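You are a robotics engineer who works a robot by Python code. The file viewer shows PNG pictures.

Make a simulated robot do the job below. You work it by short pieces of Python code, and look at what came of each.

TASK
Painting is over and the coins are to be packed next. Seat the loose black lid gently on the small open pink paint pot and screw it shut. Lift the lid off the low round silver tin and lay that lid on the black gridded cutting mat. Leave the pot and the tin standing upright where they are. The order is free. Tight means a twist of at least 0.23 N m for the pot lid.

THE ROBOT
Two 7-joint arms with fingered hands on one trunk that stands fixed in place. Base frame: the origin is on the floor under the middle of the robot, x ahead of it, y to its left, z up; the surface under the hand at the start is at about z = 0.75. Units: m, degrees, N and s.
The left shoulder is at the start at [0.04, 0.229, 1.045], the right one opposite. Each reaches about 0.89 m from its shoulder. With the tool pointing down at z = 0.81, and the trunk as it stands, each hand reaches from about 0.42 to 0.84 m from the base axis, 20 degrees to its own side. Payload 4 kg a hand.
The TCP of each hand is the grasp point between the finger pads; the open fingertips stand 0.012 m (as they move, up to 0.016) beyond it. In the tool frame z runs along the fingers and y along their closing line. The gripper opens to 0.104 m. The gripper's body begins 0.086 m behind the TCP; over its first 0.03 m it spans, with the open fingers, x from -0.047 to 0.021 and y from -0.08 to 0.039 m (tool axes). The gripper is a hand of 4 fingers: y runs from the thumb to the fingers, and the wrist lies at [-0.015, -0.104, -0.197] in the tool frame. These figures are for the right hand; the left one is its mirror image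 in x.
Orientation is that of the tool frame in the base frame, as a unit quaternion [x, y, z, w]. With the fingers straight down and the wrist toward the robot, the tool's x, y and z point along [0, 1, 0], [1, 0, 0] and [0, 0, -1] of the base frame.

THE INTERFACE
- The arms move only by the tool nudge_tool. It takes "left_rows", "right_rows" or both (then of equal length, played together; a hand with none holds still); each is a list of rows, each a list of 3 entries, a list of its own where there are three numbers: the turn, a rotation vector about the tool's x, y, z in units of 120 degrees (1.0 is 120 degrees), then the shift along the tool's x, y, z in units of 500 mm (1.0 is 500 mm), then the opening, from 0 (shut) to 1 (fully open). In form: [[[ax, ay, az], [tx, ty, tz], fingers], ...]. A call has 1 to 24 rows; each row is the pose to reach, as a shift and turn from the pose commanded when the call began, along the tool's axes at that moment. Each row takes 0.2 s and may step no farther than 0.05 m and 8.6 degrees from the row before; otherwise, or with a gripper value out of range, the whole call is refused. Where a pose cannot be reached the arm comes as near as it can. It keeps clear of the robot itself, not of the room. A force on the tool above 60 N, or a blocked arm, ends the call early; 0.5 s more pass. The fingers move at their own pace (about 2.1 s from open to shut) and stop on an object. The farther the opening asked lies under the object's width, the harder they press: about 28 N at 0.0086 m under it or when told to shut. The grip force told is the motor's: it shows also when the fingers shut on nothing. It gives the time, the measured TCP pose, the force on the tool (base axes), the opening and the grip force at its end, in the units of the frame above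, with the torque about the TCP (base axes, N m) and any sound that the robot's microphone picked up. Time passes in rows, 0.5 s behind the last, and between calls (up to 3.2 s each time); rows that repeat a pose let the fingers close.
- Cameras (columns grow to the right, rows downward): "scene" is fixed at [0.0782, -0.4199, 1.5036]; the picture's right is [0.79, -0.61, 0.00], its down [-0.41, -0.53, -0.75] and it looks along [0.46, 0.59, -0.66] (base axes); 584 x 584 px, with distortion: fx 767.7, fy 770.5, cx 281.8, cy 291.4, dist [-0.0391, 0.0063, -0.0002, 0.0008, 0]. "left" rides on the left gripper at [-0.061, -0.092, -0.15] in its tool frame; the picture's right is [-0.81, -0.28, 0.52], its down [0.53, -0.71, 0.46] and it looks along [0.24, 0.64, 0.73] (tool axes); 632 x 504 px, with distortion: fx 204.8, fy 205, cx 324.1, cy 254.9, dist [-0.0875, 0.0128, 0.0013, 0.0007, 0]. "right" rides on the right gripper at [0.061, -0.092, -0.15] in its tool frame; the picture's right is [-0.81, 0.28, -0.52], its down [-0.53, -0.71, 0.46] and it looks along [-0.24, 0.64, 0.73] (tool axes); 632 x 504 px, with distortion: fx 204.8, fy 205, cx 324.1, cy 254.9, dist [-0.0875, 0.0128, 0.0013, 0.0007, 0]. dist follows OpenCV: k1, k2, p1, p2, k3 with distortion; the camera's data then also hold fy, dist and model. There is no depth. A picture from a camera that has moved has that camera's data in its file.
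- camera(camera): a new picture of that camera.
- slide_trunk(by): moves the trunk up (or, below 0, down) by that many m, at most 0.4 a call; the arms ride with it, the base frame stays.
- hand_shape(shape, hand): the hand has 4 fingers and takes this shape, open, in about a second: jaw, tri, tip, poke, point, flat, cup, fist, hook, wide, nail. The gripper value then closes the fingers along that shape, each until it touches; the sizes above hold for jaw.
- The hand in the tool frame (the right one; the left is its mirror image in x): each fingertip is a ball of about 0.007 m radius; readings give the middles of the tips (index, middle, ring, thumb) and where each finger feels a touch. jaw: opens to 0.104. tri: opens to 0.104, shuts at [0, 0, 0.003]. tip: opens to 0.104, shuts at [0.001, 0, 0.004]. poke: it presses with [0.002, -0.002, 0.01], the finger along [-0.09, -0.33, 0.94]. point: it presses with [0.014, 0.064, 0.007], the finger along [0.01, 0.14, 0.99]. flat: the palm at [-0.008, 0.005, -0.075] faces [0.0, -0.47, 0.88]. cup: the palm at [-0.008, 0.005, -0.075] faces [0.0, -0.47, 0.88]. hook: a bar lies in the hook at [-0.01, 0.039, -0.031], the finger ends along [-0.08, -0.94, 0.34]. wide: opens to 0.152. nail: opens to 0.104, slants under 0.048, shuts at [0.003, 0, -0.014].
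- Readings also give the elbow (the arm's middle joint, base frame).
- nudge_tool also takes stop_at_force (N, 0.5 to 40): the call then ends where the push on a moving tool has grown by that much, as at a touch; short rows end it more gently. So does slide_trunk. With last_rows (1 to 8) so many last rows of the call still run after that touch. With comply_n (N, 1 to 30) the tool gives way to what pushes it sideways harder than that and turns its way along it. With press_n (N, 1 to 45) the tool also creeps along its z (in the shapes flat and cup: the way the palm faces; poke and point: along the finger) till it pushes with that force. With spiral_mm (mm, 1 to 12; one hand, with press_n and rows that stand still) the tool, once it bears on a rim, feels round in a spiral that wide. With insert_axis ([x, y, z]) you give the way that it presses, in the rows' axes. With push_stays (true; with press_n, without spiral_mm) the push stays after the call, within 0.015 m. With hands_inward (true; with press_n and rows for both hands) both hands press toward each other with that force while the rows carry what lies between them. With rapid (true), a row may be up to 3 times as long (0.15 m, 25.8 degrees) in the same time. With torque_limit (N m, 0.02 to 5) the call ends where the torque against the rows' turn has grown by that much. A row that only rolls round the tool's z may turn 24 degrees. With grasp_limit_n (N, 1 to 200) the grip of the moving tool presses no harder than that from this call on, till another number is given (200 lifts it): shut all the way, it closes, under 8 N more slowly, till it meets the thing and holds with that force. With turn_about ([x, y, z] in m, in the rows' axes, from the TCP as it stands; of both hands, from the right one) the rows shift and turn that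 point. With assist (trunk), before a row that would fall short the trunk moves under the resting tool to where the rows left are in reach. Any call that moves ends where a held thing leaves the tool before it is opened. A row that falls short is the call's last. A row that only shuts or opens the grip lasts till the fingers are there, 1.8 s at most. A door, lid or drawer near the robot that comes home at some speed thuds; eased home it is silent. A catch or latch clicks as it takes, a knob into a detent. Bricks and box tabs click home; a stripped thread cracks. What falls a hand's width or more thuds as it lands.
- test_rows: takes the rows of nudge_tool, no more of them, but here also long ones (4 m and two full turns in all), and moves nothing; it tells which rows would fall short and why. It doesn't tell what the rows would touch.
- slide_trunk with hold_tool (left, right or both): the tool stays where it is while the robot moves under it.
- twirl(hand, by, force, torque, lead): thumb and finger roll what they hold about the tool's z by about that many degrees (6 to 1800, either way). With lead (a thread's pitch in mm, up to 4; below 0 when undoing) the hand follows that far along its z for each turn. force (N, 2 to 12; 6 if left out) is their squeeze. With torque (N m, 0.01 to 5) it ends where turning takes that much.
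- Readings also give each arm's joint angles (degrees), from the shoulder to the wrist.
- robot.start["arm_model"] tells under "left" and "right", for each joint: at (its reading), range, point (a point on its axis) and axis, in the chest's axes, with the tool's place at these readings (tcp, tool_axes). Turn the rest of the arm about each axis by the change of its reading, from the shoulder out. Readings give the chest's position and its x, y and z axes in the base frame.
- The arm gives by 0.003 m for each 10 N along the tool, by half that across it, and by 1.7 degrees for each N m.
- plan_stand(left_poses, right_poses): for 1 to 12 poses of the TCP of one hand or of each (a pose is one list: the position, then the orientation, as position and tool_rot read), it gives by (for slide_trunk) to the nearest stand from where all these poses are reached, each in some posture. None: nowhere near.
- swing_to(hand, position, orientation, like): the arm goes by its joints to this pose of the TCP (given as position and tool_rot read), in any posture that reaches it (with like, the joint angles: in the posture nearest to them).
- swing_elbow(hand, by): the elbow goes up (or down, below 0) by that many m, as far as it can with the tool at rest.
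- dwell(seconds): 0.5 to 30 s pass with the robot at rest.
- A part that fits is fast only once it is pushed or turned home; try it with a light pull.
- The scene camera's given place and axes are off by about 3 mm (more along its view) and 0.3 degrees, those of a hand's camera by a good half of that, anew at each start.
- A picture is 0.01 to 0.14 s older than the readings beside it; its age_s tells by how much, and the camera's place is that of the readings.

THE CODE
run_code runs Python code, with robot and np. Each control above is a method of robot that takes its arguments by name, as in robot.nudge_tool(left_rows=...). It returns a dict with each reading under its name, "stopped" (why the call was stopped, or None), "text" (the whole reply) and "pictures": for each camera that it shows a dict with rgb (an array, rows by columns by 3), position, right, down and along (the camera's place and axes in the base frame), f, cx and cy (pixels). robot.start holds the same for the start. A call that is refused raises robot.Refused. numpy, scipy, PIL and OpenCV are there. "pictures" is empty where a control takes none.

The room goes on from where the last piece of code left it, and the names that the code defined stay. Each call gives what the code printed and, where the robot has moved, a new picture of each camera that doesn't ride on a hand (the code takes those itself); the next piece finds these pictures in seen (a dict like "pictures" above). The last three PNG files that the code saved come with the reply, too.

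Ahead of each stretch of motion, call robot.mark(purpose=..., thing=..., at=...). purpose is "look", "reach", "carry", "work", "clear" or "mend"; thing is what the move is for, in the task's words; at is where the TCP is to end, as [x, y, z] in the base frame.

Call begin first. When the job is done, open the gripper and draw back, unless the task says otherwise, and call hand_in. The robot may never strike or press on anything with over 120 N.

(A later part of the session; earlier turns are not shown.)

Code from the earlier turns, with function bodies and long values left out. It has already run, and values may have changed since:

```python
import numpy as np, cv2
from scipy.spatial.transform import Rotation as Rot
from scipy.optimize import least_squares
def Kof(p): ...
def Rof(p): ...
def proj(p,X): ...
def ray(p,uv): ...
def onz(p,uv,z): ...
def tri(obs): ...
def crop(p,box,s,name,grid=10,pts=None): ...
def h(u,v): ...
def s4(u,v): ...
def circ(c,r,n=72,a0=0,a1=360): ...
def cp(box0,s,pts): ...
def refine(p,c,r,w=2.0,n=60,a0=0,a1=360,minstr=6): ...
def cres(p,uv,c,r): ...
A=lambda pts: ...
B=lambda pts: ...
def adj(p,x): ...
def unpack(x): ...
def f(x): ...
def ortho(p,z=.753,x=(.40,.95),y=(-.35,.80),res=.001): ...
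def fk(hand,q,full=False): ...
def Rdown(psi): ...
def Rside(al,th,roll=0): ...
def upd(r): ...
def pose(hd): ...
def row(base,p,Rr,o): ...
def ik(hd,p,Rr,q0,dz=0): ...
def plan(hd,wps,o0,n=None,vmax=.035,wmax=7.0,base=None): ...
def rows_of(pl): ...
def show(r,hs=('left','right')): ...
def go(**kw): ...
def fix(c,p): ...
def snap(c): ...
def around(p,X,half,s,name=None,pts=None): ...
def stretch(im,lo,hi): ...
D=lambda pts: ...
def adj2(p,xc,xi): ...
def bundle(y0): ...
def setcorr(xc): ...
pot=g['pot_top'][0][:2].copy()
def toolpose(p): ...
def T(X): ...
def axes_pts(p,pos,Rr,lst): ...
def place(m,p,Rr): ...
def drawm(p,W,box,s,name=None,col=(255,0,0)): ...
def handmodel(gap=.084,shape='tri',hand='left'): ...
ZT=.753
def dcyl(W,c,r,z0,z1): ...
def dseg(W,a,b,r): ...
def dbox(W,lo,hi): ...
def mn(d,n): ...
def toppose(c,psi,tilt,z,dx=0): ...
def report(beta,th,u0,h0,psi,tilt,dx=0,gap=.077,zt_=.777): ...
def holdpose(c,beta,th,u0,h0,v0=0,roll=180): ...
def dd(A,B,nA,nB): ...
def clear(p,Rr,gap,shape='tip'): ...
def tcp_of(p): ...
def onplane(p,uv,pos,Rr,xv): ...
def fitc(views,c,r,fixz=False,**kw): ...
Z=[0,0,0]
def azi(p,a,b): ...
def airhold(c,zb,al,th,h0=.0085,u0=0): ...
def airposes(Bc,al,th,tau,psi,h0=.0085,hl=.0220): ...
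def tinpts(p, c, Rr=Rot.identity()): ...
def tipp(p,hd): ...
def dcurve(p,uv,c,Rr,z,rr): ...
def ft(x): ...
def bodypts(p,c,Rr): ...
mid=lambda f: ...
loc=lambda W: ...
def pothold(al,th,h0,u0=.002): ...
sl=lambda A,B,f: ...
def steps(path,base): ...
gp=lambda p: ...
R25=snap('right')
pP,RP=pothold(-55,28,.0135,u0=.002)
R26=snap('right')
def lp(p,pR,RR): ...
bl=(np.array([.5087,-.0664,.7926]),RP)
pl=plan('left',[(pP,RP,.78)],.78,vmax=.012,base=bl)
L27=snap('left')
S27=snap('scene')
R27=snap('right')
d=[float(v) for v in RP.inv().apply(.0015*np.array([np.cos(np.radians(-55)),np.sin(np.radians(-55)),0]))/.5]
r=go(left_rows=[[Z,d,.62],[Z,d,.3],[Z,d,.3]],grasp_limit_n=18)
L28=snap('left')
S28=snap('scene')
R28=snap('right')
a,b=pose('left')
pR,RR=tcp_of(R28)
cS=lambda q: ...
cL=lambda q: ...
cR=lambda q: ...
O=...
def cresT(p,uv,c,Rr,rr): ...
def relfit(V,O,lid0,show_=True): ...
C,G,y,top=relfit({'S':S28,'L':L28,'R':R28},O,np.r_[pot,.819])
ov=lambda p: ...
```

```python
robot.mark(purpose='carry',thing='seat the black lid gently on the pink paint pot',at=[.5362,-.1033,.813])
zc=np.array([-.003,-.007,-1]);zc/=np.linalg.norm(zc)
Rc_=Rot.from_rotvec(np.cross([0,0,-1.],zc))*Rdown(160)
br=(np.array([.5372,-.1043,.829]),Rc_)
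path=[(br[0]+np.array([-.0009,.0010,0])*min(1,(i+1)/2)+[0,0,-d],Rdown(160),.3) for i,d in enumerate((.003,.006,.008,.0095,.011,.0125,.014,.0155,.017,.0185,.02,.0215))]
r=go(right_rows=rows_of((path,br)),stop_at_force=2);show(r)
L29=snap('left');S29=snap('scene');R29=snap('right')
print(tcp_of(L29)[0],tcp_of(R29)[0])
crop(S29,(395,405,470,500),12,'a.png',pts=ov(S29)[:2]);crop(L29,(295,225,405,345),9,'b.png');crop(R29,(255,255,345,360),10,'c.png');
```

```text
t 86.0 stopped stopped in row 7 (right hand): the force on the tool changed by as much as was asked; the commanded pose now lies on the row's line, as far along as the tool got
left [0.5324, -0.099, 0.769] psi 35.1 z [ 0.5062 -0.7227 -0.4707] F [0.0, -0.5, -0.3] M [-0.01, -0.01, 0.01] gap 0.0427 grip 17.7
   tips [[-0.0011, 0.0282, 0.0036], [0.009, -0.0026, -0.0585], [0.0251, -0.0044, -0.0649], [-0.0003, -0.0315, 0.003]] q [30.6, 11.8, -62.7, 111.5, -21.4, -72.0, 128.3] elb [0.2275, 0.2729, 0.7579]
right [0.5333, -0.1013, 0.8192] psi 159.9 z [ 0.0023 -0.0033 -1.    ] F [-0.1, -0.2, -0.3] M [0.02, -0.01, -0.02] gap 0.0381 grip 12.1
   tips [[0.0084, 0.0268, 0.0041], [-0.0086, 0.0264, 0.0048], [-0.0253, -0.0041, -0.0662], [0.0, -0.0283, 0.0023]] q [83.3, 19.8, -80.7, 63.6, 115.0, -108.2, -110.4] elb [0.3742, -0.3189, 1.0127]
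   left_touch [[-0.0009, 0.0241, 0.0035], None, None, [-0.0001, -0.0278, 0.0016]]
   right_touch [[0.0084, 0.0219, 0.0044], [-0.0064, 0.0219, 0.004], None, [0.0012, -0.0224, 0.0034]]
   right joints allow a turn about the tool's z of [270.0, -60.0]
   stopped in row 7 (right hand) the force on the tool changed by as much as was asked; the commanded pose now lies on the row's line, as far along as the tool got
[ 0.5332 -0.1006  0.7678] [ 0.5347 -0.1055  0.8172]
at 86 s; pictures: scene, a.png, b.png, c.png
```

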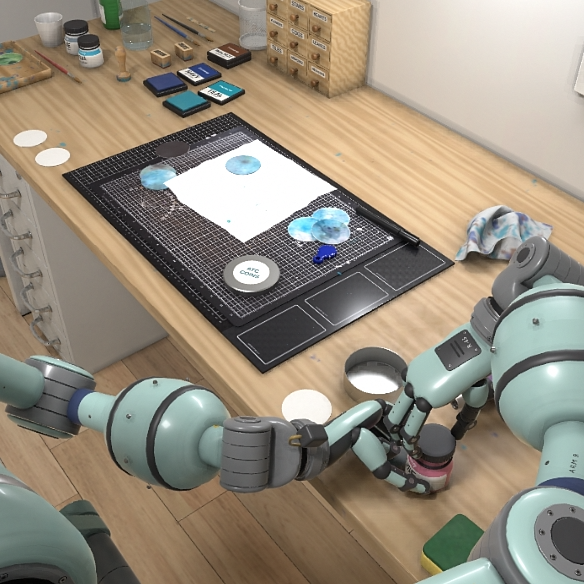

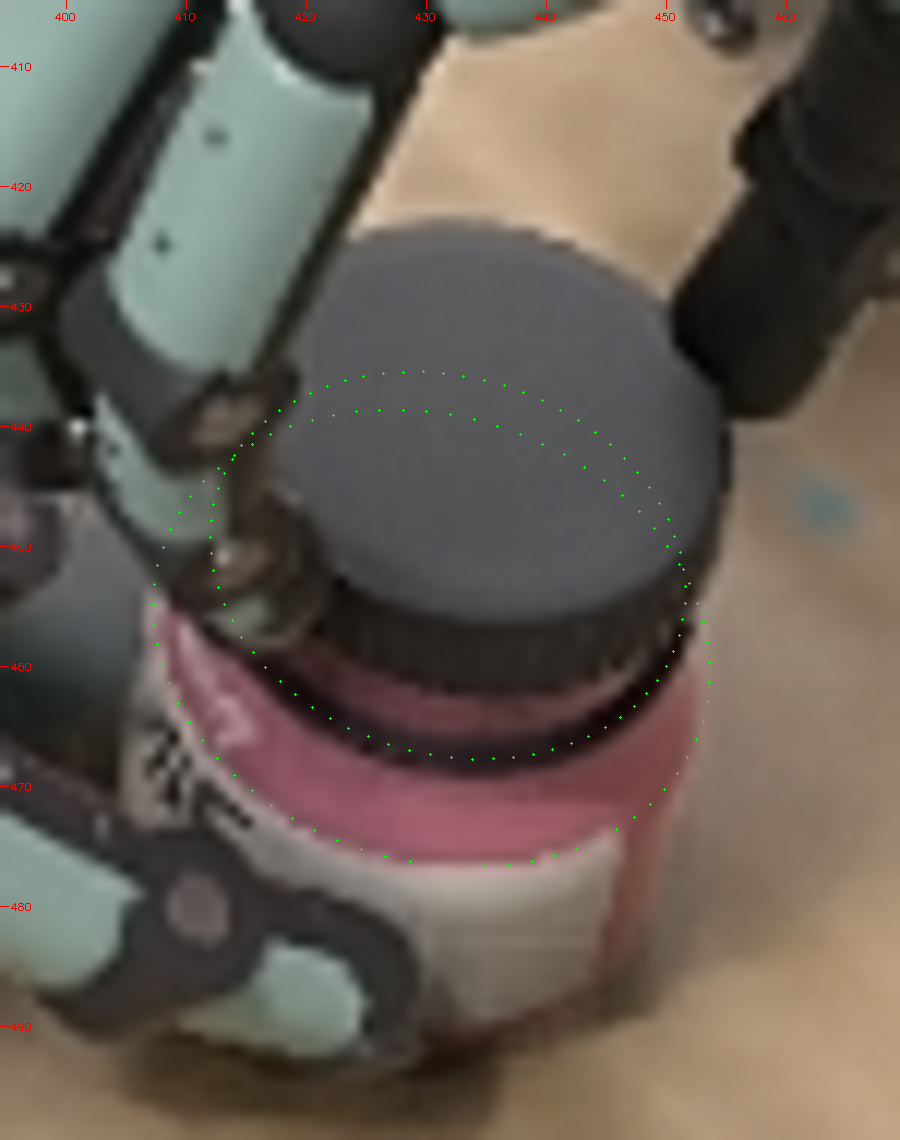

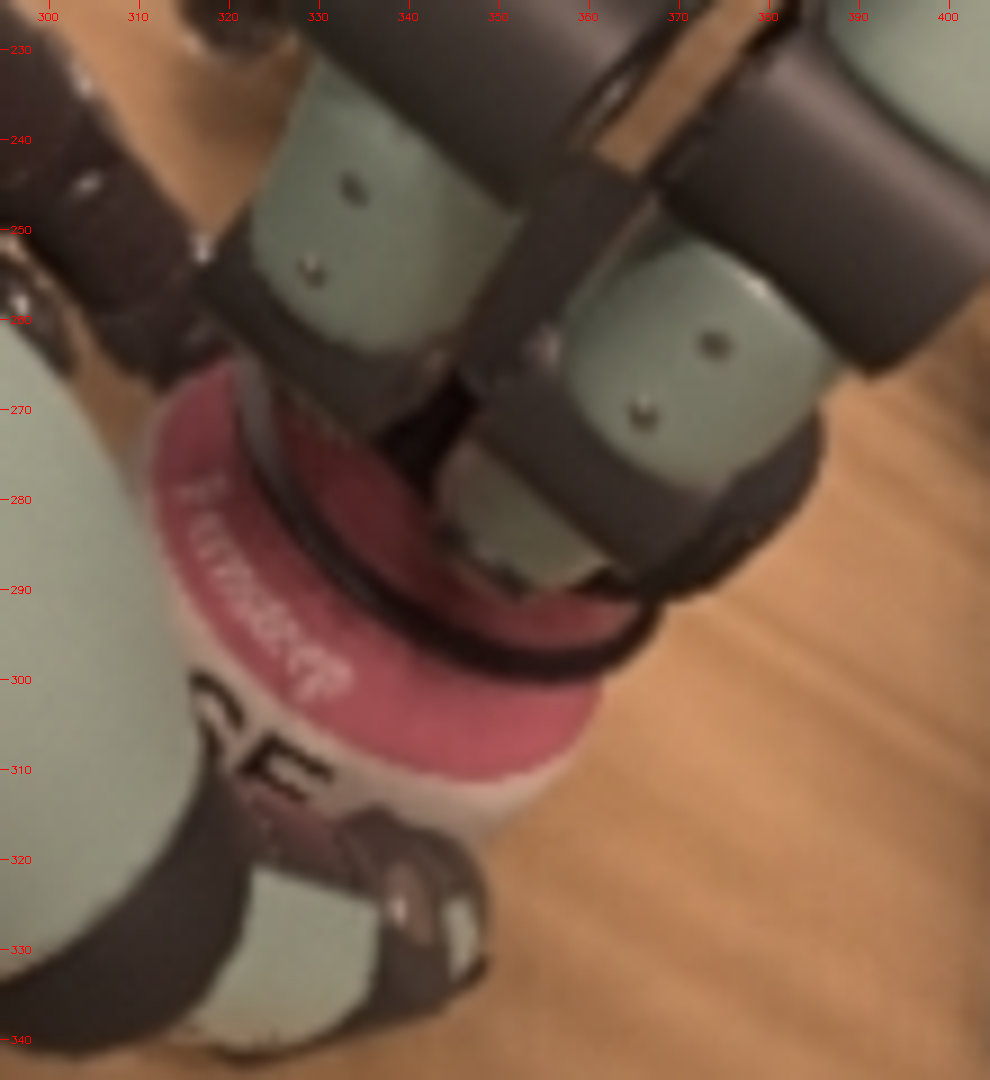

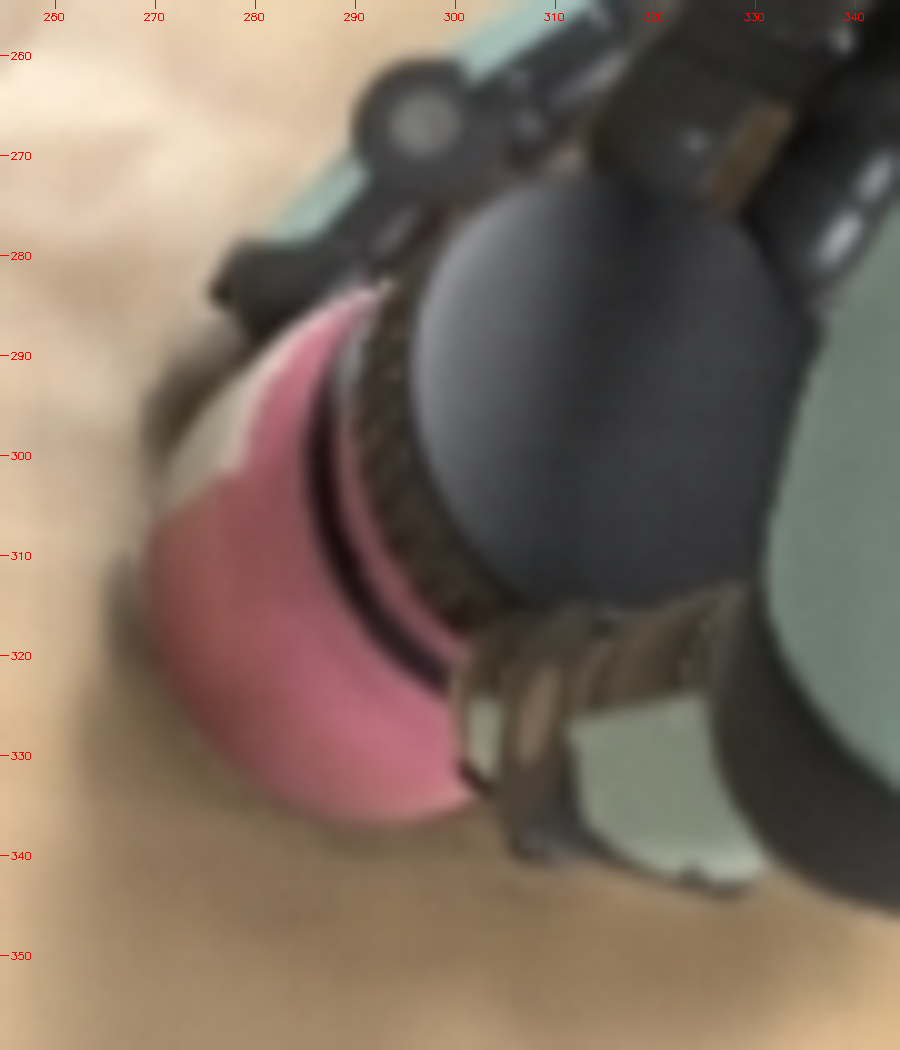

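```python
O2={'ring':{'S':cS([(290,690),(360,732),(440,755),(510,756),(590,735),(650,685)]),
           'L':cL([(250,375),(262,440),(300,515),(370,590),(450,641),(540,666),(610,655),(650,618)]),
           'R':cR([(330,375),(320,440),(325,510),(350,580),(395,645),(440,685)])},
   'label':{'S':cS([(200,750),(270,815),(360,853),(450,864),(540,857),(615,832)]),
            'L':cL([(153,460),(175,540),(230,625),(310,705),(400,762),(480,784),(550,770)]),
            'R':cR([(370,295),(310,330),(265,385),(245,440),(238,470)])},
   'ltop':{'S':cS([(370,228),(450,217),(540,230),(620,265),(670,303),(720,375),(725,450),(702,520),(648,580),(570,613),(490,620),(410,605),(340,565),(290,495)]),
           'R':O['ltop']['R'],'L':cL([(825,440),(817,410)])},
   'lbot':{'S':cS([(340,642),(400,675),(470,692),(540,692),(610,672),(665,635),(705,575)]),
           'R':O['lbot']['R'],'L':cL([(640,600),(690,600),(740,578)])}}
C,G,y,top=relfit({'S':S29,'L':L29,'R':R29},O2,np.r_[pot,.807])
ov=lambda p:[(proj(p,c+Rr.apply(circ([0,0,0],rr))),(0,255,0)) for c,Rr,rr in G.values()]+[(proj(p,circ(top,.0203)),(0,255,255))]
crop(C['S'],(395,405,470,500),12,'a.png',pts=ov(C['S']));crop(C['L'],(295,225,405,345),9,'b.png',pts=ov(C['L']));crop(C['R'],(255,255,345,360),10,'c.png',pts=ov(C['R']));
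```

```text
cost 41.38145577064854 101 cams [-0.0147 -0.0162 -0.0285 -0.3718 -0.3861  0.818   0.8421  0.9158  0.3271]
pot [ 0.5357 -0.1032] tilt [ 0.1599 -0.1353] top [ 0.5356 -0.1034  0.8077]
lid bottom [ 0.5355 -0.1039  0.8082] tilt [ 1.8612 -0.7383] +- [1.0534 0.7677] dims [0.0415 0.0222 0.0301 0.0262 0.0099 0.0225 0.0239]
lid-top offset mm [-0.0971 -0.5041  0.5367]
at 86 s; pictures: a.png, b.png, c.png
```

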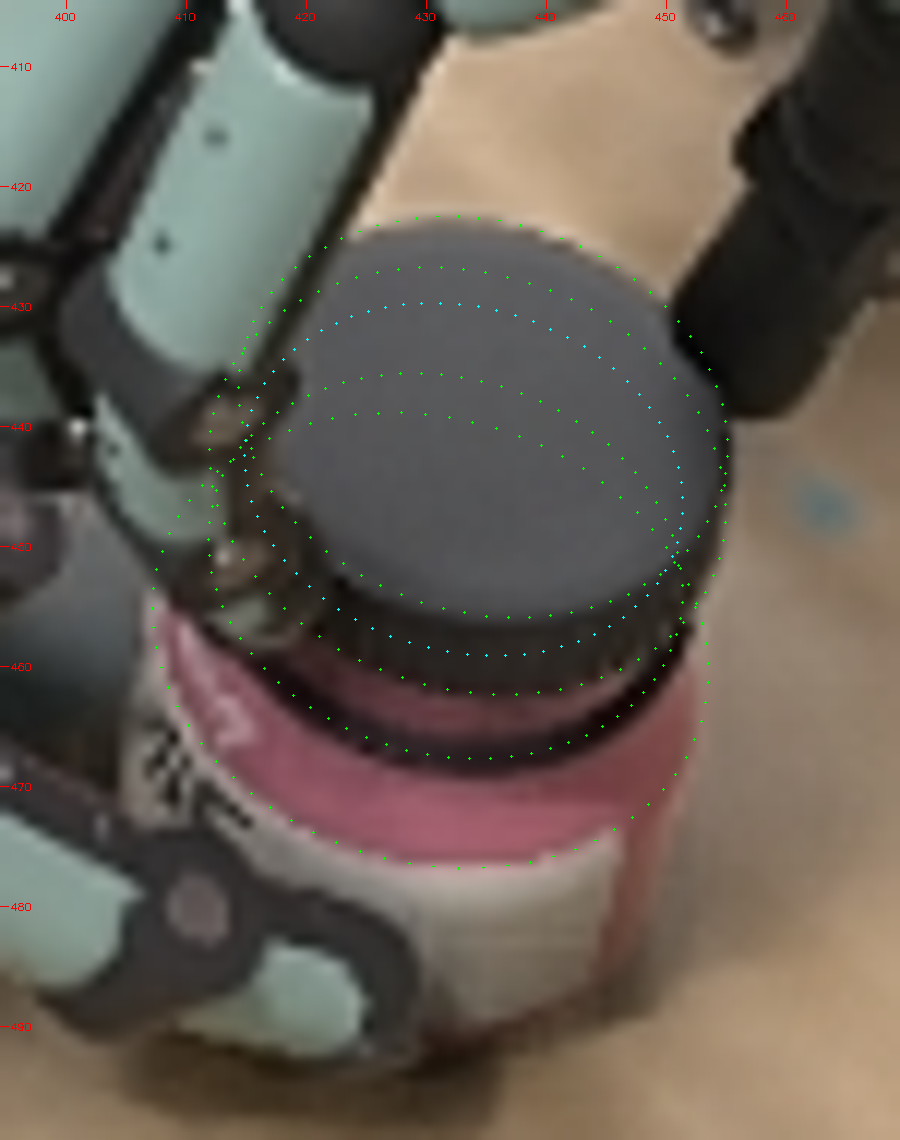

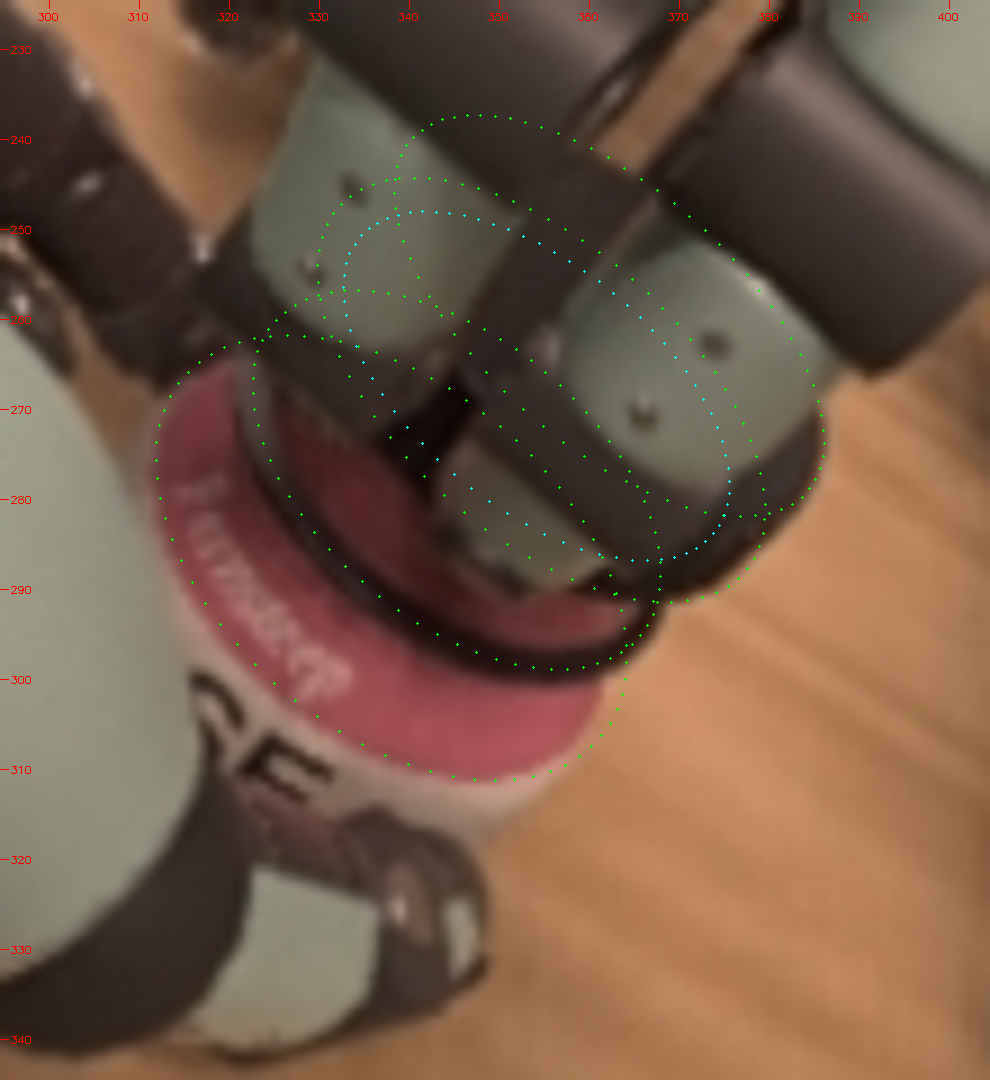

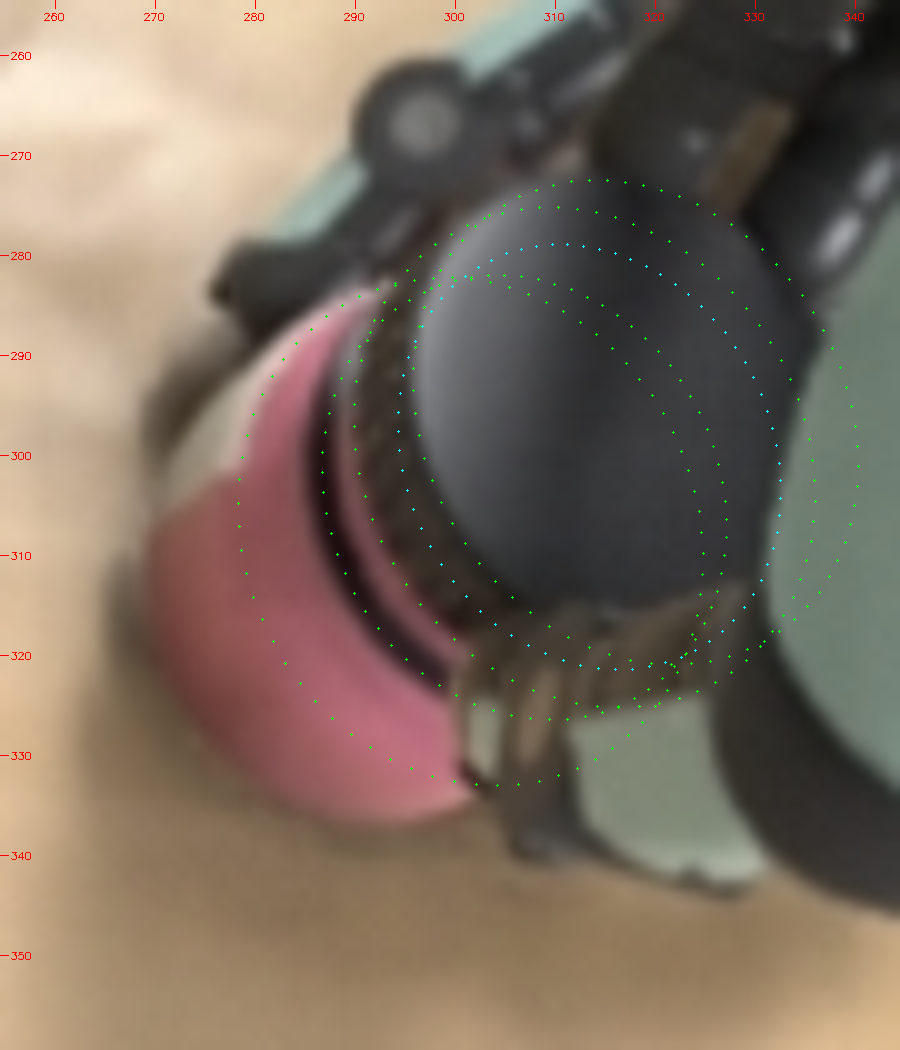

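```python
d=[float(v) for v in Rdown(160).inv().apply([.0002,.0006,0])/.5]
r=go(right_rows=[[Z,d,.3]]*5,press_n=3);show(r);print(r['text'][-400:])
L30=snap('left');S30=snap('scene');R30=snap('right')
print(tcp_of(L30)[0],tcp_of(R30)[0])
crop(S30,(395,405,470,500),12,'a.png',pts=ov(S30)[:2]);crop(L30,(295,225,405,345),9,'b.png');crop(R30,(255,255,345,360),10,'c.png');
```

```text
t 87.4 stopped None
left [0.5328, -0.099, 0.7688] psi 35.1 z [ 0.5062 -0.7227 -0.4707] F [0.7, -1.6, -1.4] M [0.03, 0.02, 0.03] gap 0.0429 grip 18.5
   tips [[0.0001, 0.0284, 0.0045], [0.009, -0.0026, -0.0585], [0.0246, -0.0044, -0.0657], [-0.0009, -0.0317, 0.0028]] q [30.6, 11.7, -62.7, 111.4, -21.5, -71.9, 128.3] elb [0.2284, 0.2738, 0.7552]
right [0.5347, -0.1013, 0.8143] psi 159.9 z [ 0.0054  0.0062 -1.    ] F [-2.1, 0.2, 2.3] M [0.0, 0.06, -0.01] gap 0.0381 grip 11.6
   tips [[0.0084, 0.0268, 0.0041], [-0.0092, 0.0264, 0.0042], [-0.0253, -0.0041, -0.0662], [0.001, -0.0279, 0.0032]] q [82.8, 19.7, -80.6, 63.2, 114.6, -107.8, -111.1] elb [0.3702, -0.3168, 1.0076]
   left_mean force [0.19, -0.16, -0.03]
   left_touch [[-0.001, 0.0239, 0.0031], None, None, [0.0004, -0.0264, 0.0015]]
   right_mean force [-0.4, 0.23, 0.08]
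   right_touch [[0.0075, 0.0236, 0.0041], [-0.0074, 0.0224, 0.0045], None, [0.001, -0.0222, 0.0027]]
   right joints allow a turn about the tool's z of [270.0, -60.0]
 0.0041], [-0.0074, 0.0224, 0.0045], -, [0.001, -0.0222, 0.0027]]
right_joint angles: [82.8, 19.7, -80.6, 63.2, 114.6, -107.8, -111.1]
right_elbow: [0.3702, -0.3168, 1.0076]
right joints allow a turn about the tool's z of: [270.0, -60.0]
trunk travel left (down, up): [-0.25, 0.257]
chest position: [0.0136, -0.0005, 1.044]
chest axes: [[0.9999, 0.0, -0.0135], [0.0, 1.0, 0.0], [0.0135, 0.0, 0.9999]]
[ 0.5337 -0.1006  0.7677] [ 0.5364 -0.1035  0.8115]
at 87 s; pictures: scene, a.png, b.png, c.png
```

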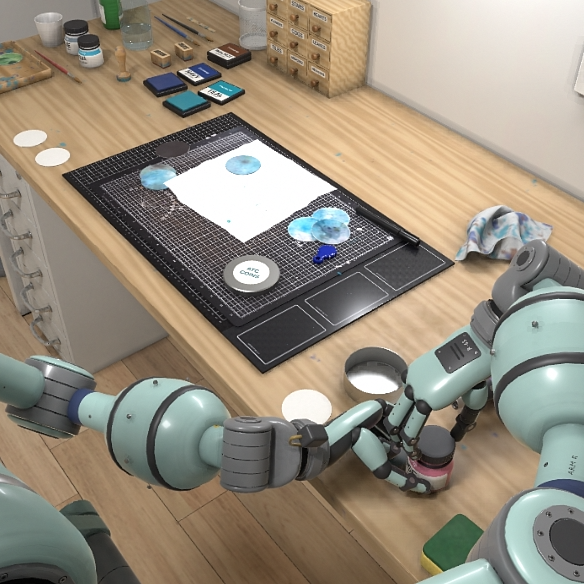

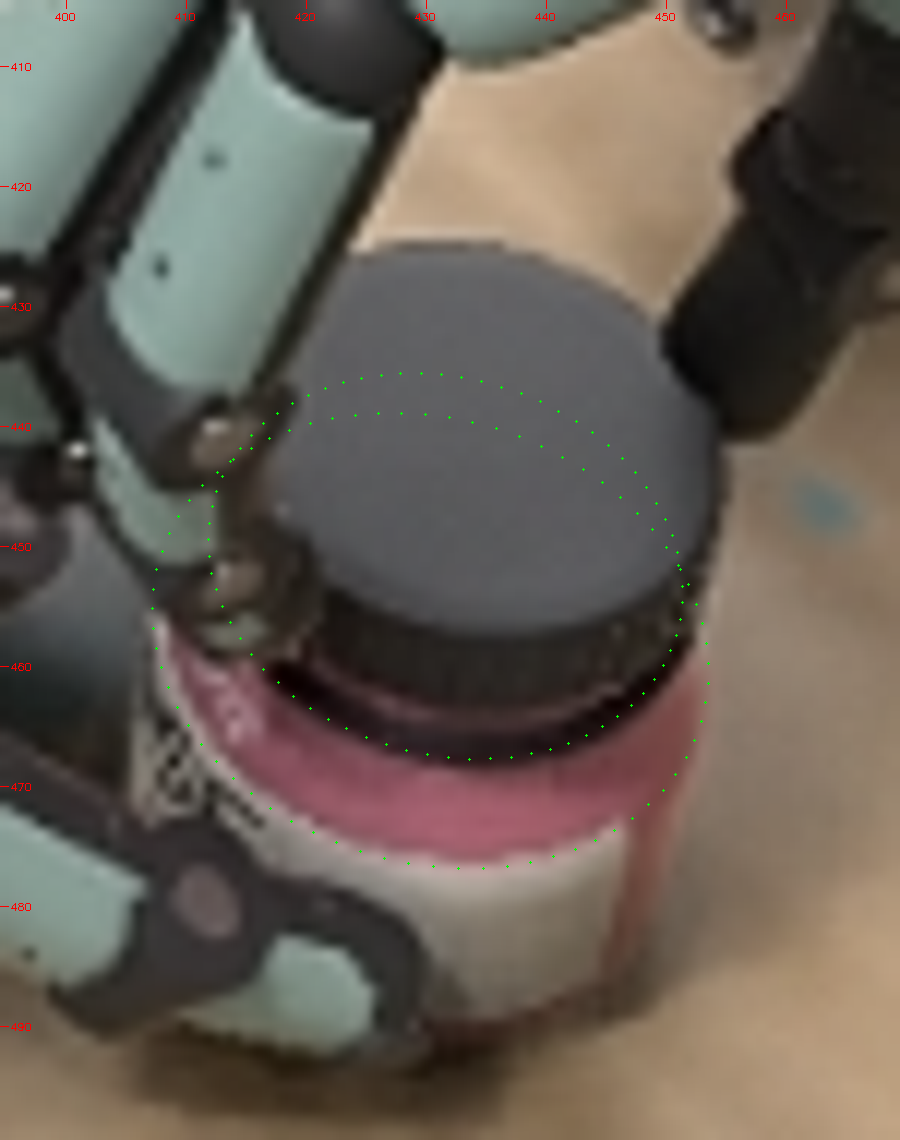

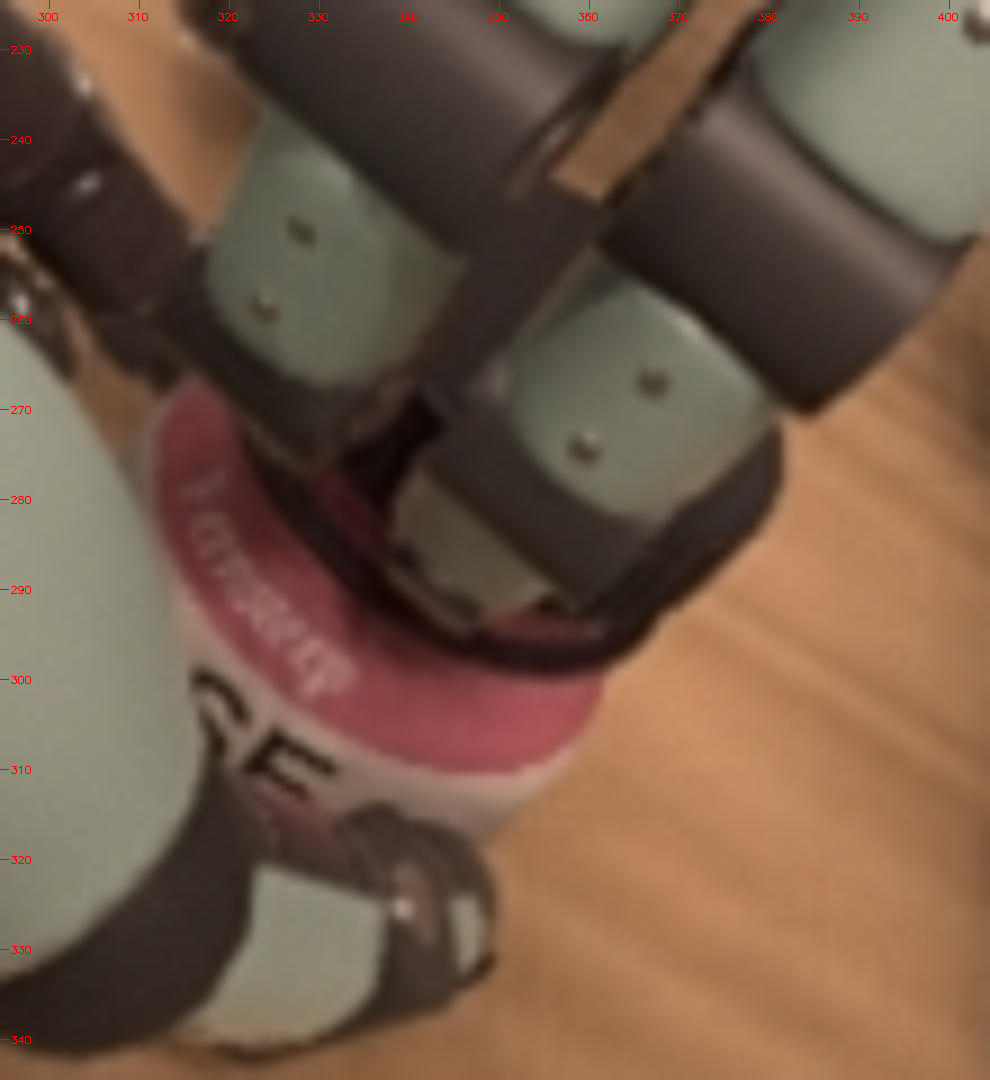

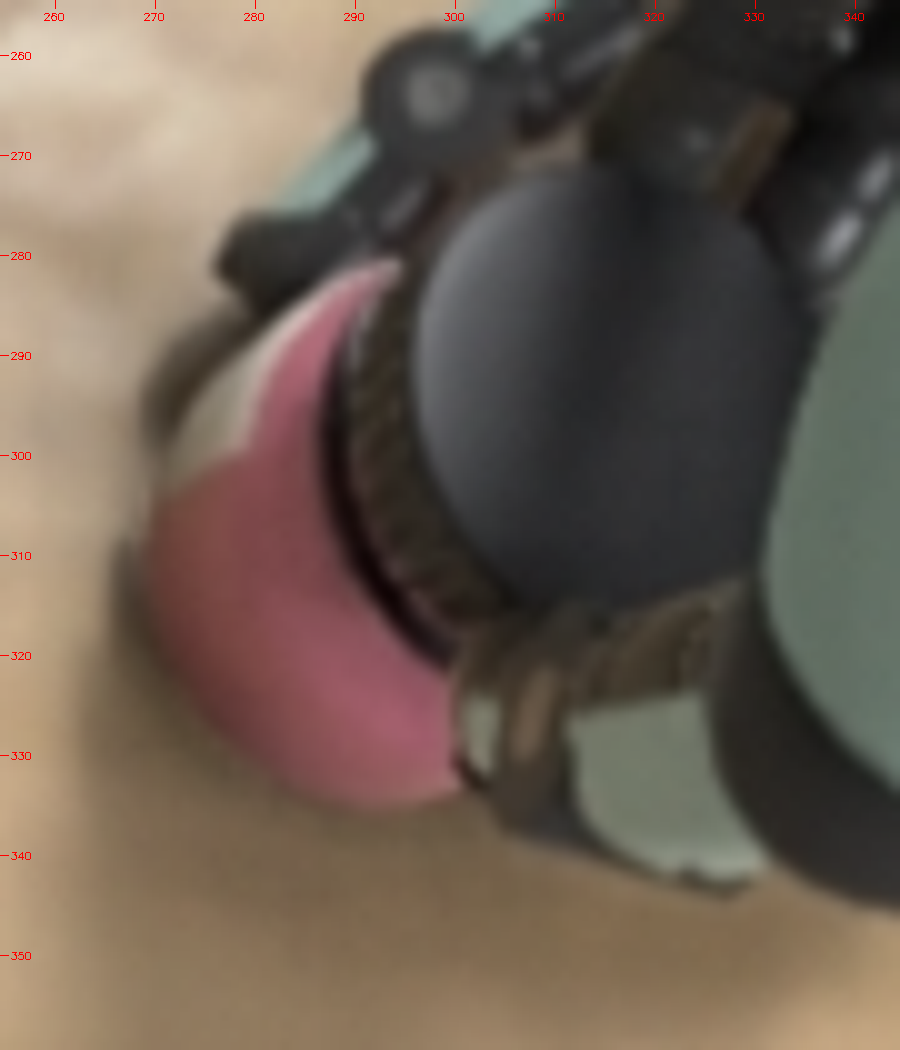

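```python
HL=place(handmodel(.046,'tip','left')[0],np.array([.533,-.0998,.7683]),RP);nHL=handmodel(.046,'tip','left')[1]
mRc,nRc=handmodel(.042,'tri','right')
print([(psi,dd(HL,place(mRc,np.array([.5362,-.103,.811]),Rdown(psi)),nHL,nRc)[0]) for psi in range(160,-61,-20)])
robot.mark(purpose='work',thing='screw the black lid shut on the pink paint pot',at=[.536,-.103,.811])
sh=Rdown(160).inv().apply([-.0007,0,0])
ang=np.cumsum([4,8]+[12]*14+[10,6,4])
rows=[[[0,0,float(a/120)],[float(v) for v in sh/.5],.3] for a in ang]
print(robot.test_rows(right_rows=rows)['text'].split('\n')[0])
r=go(right_rows=rows,press_n=3,torque_limit=.15);show(r)
L31=snap('left');S31=snap('scene');R31=snap('right')
print(tcp_of(L31)[0],tcp_of(R31)[0])
crop(S31,(385,395,480,510),9,'a.png',pts=ov(S31)[:2]);crop(L31,(295,225,405,345),9,'b.png');crop(R31,(255,255,345,360),10,'c.png');
```

```text
[(160, 14.6), (140, 15.0), (120, 10.2), (100, 7.8), (80, 9.1), (60, 8.2), (40, 9.4), (20, 14.3), (0, 14.4), (-20, 14.4), (-40, 17.8), (-60, 16.1)]
every row is in reach
t 91.5 stopped None
left [0.5322, -0.0986, 0.7684] psi 34.9 z [ 0.503  -0.7249 -0.4706] F [2.1, 1.4, -0.4] M [-0.04, 0.04, -0.07] gap 0.0426 grip 18.3
   tips [[0.0001, 0.0289, 0.0043], [0.009, -0.0026, -0.0585], [0.0246, -0.0044, -0.0657], [-0.0004, -0.0308, 0.003]] q [30.7, 11.9, -62.6, 111.5, -21.2, -71.9, 128.2] elb [0.2325, 0.2734, 0.7572]
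right [0.536, -0.1021, 0.8124] psi -39.8 z [ 0.01    0.0069 -0.9999] F [-1.2, -1.9, 1.0] M [-0.04, 0.0, 0.02] gap 0.0381 grip 12.2
   tips [[0.0078, 0.0263, 0.0039], [-0.0094, 0.0263, 0.0038], [-0.0253, -0.0041, -0.0662], [0.0, -0.0281, 0.0033]] q [73.7, 25.5, -76.1, 109.6, 41.6, -116.6, 109.2] elb [0.3538, -0.3493, 0.9611]
   left_touch [[-0.0016, 0.0249, 0.0034], None, None, [0.0002, -0.0262, 0.0024]]
   right_touch [[0.0073, 0.0213, 0.0035], [-0.0085, 0.0213, 0.0042], None, [-0.0008, -0.0234, 0.0031]]
   right joints allow a turn about the tool's z of [70.0, -260.0]
[ 0.534  -0.0994  0.7698] [ 0.5369 -0.1     0.81  ]
at 92 s; pictures: scene, a.png, b.png, c.png
```

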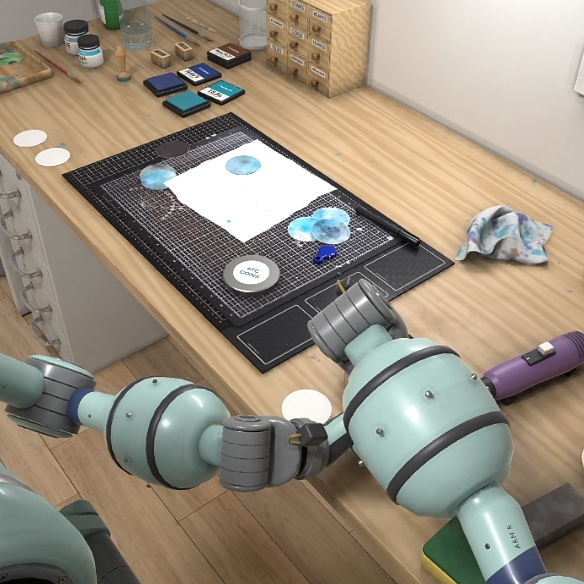

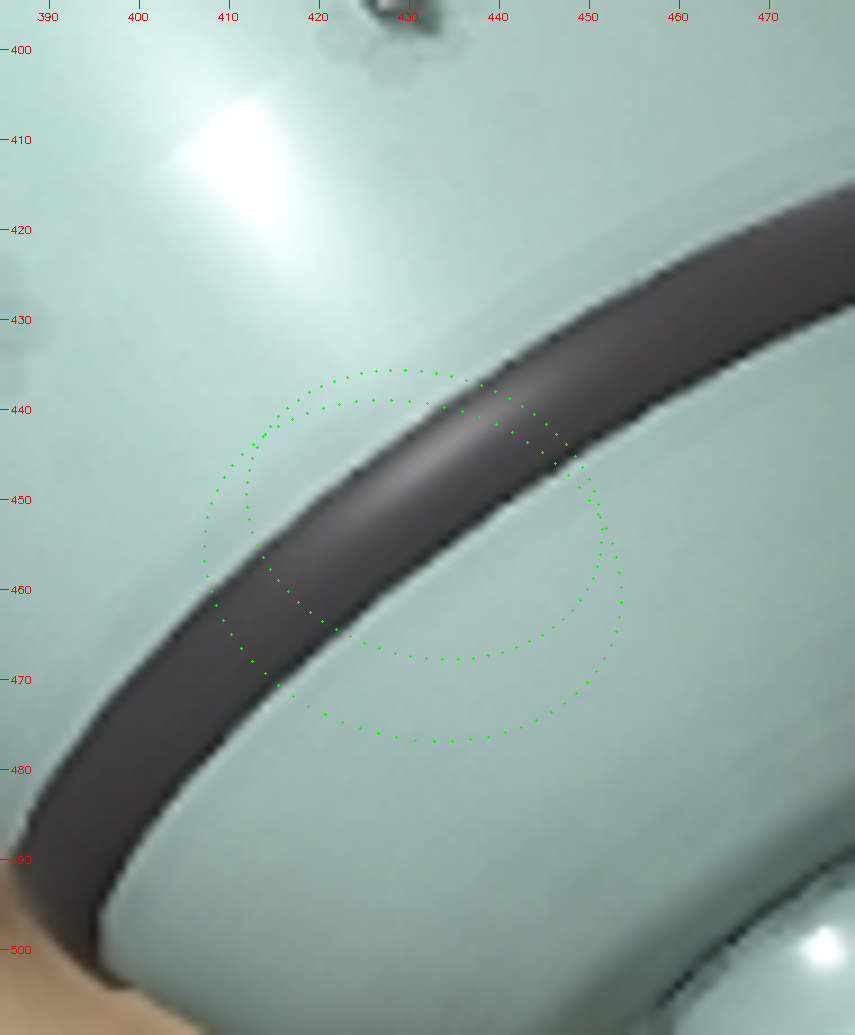

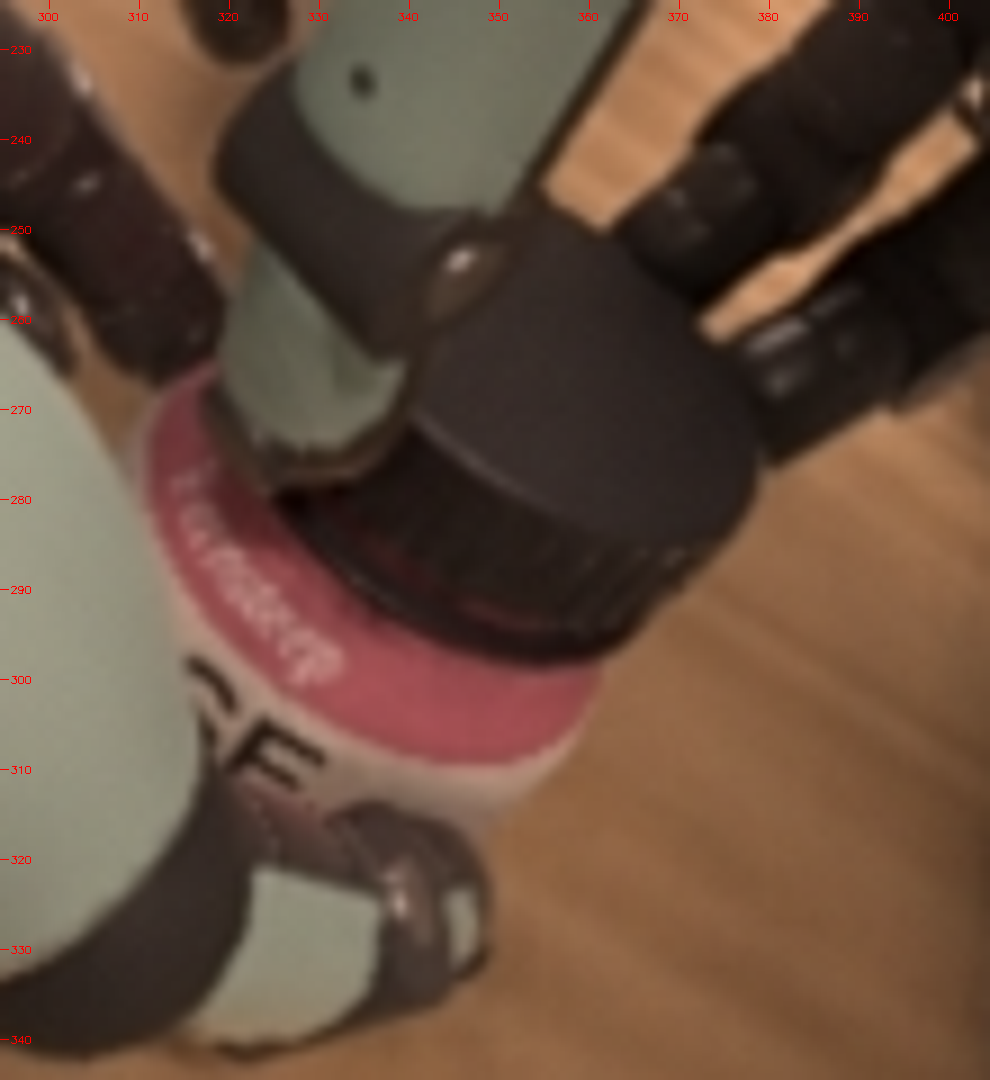

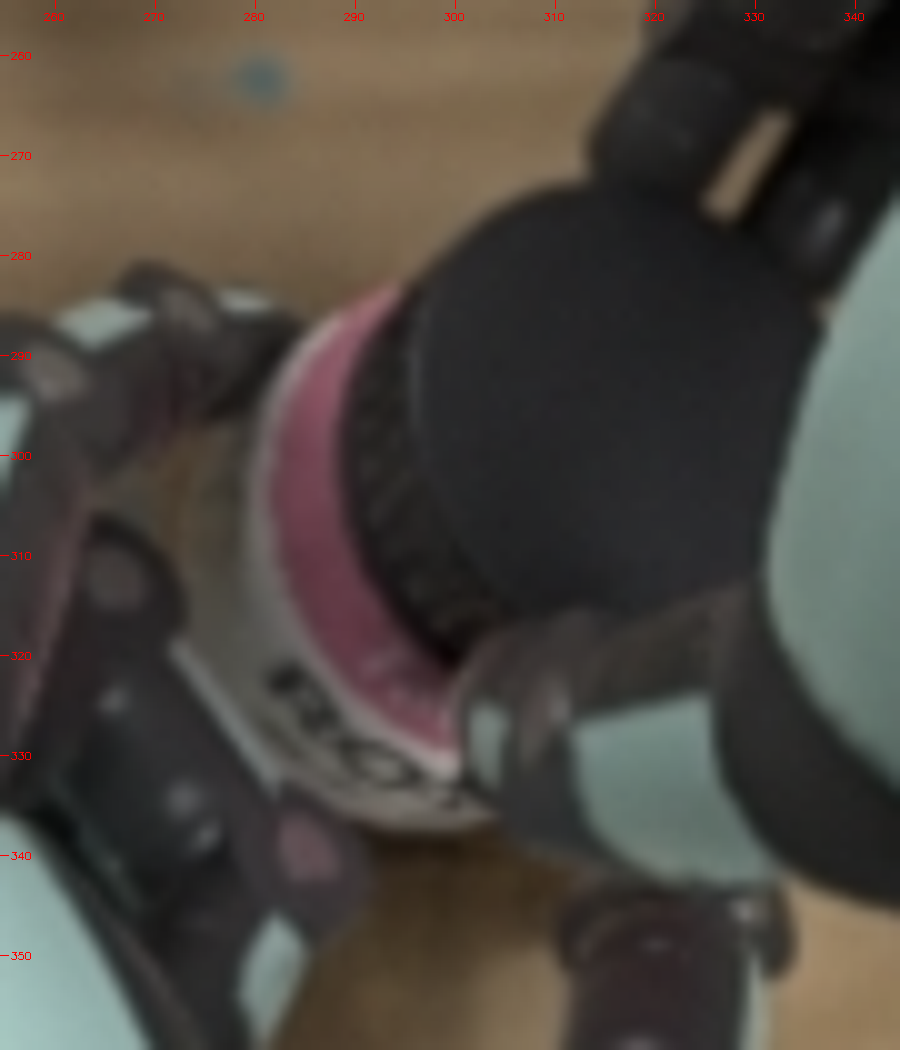

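```python
robot.mark(purpose='reach',thing='black lid, for a fresh grip to go on screwing',at=[.536,-.103,.810])
zc=np.array([.004,.003,-1]);zc/=np.linalg.norm(zc)
br=(np.array([.5362,-.1018,.8115]),Rot.from_rotvec(np.cross([0,0,-1.],zc))*Rdown(-40))
c=br[0]+[-.0003,-.0005,0]
def rowroll(base,p,Rfix,a,o):
    # roll by a degrees about the tool's z, after the small fixed correction Rfix; turns over 180 degrees are kept
    rv=(Rfix*Rot.from_euler('z',a,degrees=True)).as_rotvec(degrees=True)
    if abs(a)>90 and np.sign(rv[2])!=np.sign(a): n=np.linalg.norm(rv);rv=rv/n*(n-360)
    return [[float(v) for v in rv/120],[float(v) for v in base[1].inv().apply(p-base[0])/.5],float(o)]
Rfix=br[1].inv()*Rdown(-40)
rows=[[Z,Z,.55]]
seq=[(-6,.003)]+[(-a,.003) for a in(18,36,56,76,96,116,136,156,174,186)]+[(-193,.001),(-195,-.0015)]
rows+=[rowroll(br,c+[0,0,dz],Rfix,a,.55) for a,dz in seq]
print(robot.test_rows(right_rows=rows)['text'].split('\n')[0])
r=go(right_rows=rows);show(r)
L32=snap('left');S32=snap('scene');R32=snap('right')
print(tcp_of(L32)[0],tcp_of(R32)[0])
crop(S32,(385,395,480,510),9,'a.png',pts=ov(S32)[:2]);crop(L32,(295,225,405,345),9,'b.png');crop(R32,(255,255,345,360),10,'c.png');
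```

```text
every row is in reach
t 95.9 stopped None
left [0.5321, -0.099, 0.7682] psi 35.0 z [ 0.5051 -0.7239 -0.47  ] F [0.3, 0.3, -0.4] M [0.02, -0.02, -0.01] gap 0.0426 grip 18.0
   tips [[-0.0005, 0.0286, 0.0042], [0.009, -0.0026, -0.0585], [0.0246, -0.0044, -0.0657], [-0.0004, -0.0308, 0.003]] q [30.3, 11.9, -62.8, 111.0, -21.9, -71.4, 128.6] elb [0.2225, 0.2727, 0.7609]
right [0.5341, -0.102, 0.8093] psi 155.3 z [ 0.0029  0.0066 -1.    ] F [-0.2, 0.2, -0.8] M [0.02, -0.02, 0.0] gap 0.0575 grip 0.1
   tips [[0.0091, 0.0354, 0.004], [-0.0091, 0.0362, 0.0045], [-0.0255, -0.0075, -0.0546], [0.0003, -0.0367, 0.0028]] q [83.0, 21.3, -83.1, 64.7, 116.9, -103.5, -107.9] elb [0.3699, -0.3268, 1.0112]
   left_touch [[-0.0011, 0.0251, 0.0039], None, None, [0.0, -0.0256, 0.0025]]
   right joints allow a turn about the tool's z of [260.0, -70.0]
[ 0.5332 -0.1011  0.7697] [ 0.5341 -0.1029  0.8075]
at 96 s; pictures: scene, a.png, b.png, c.png
```

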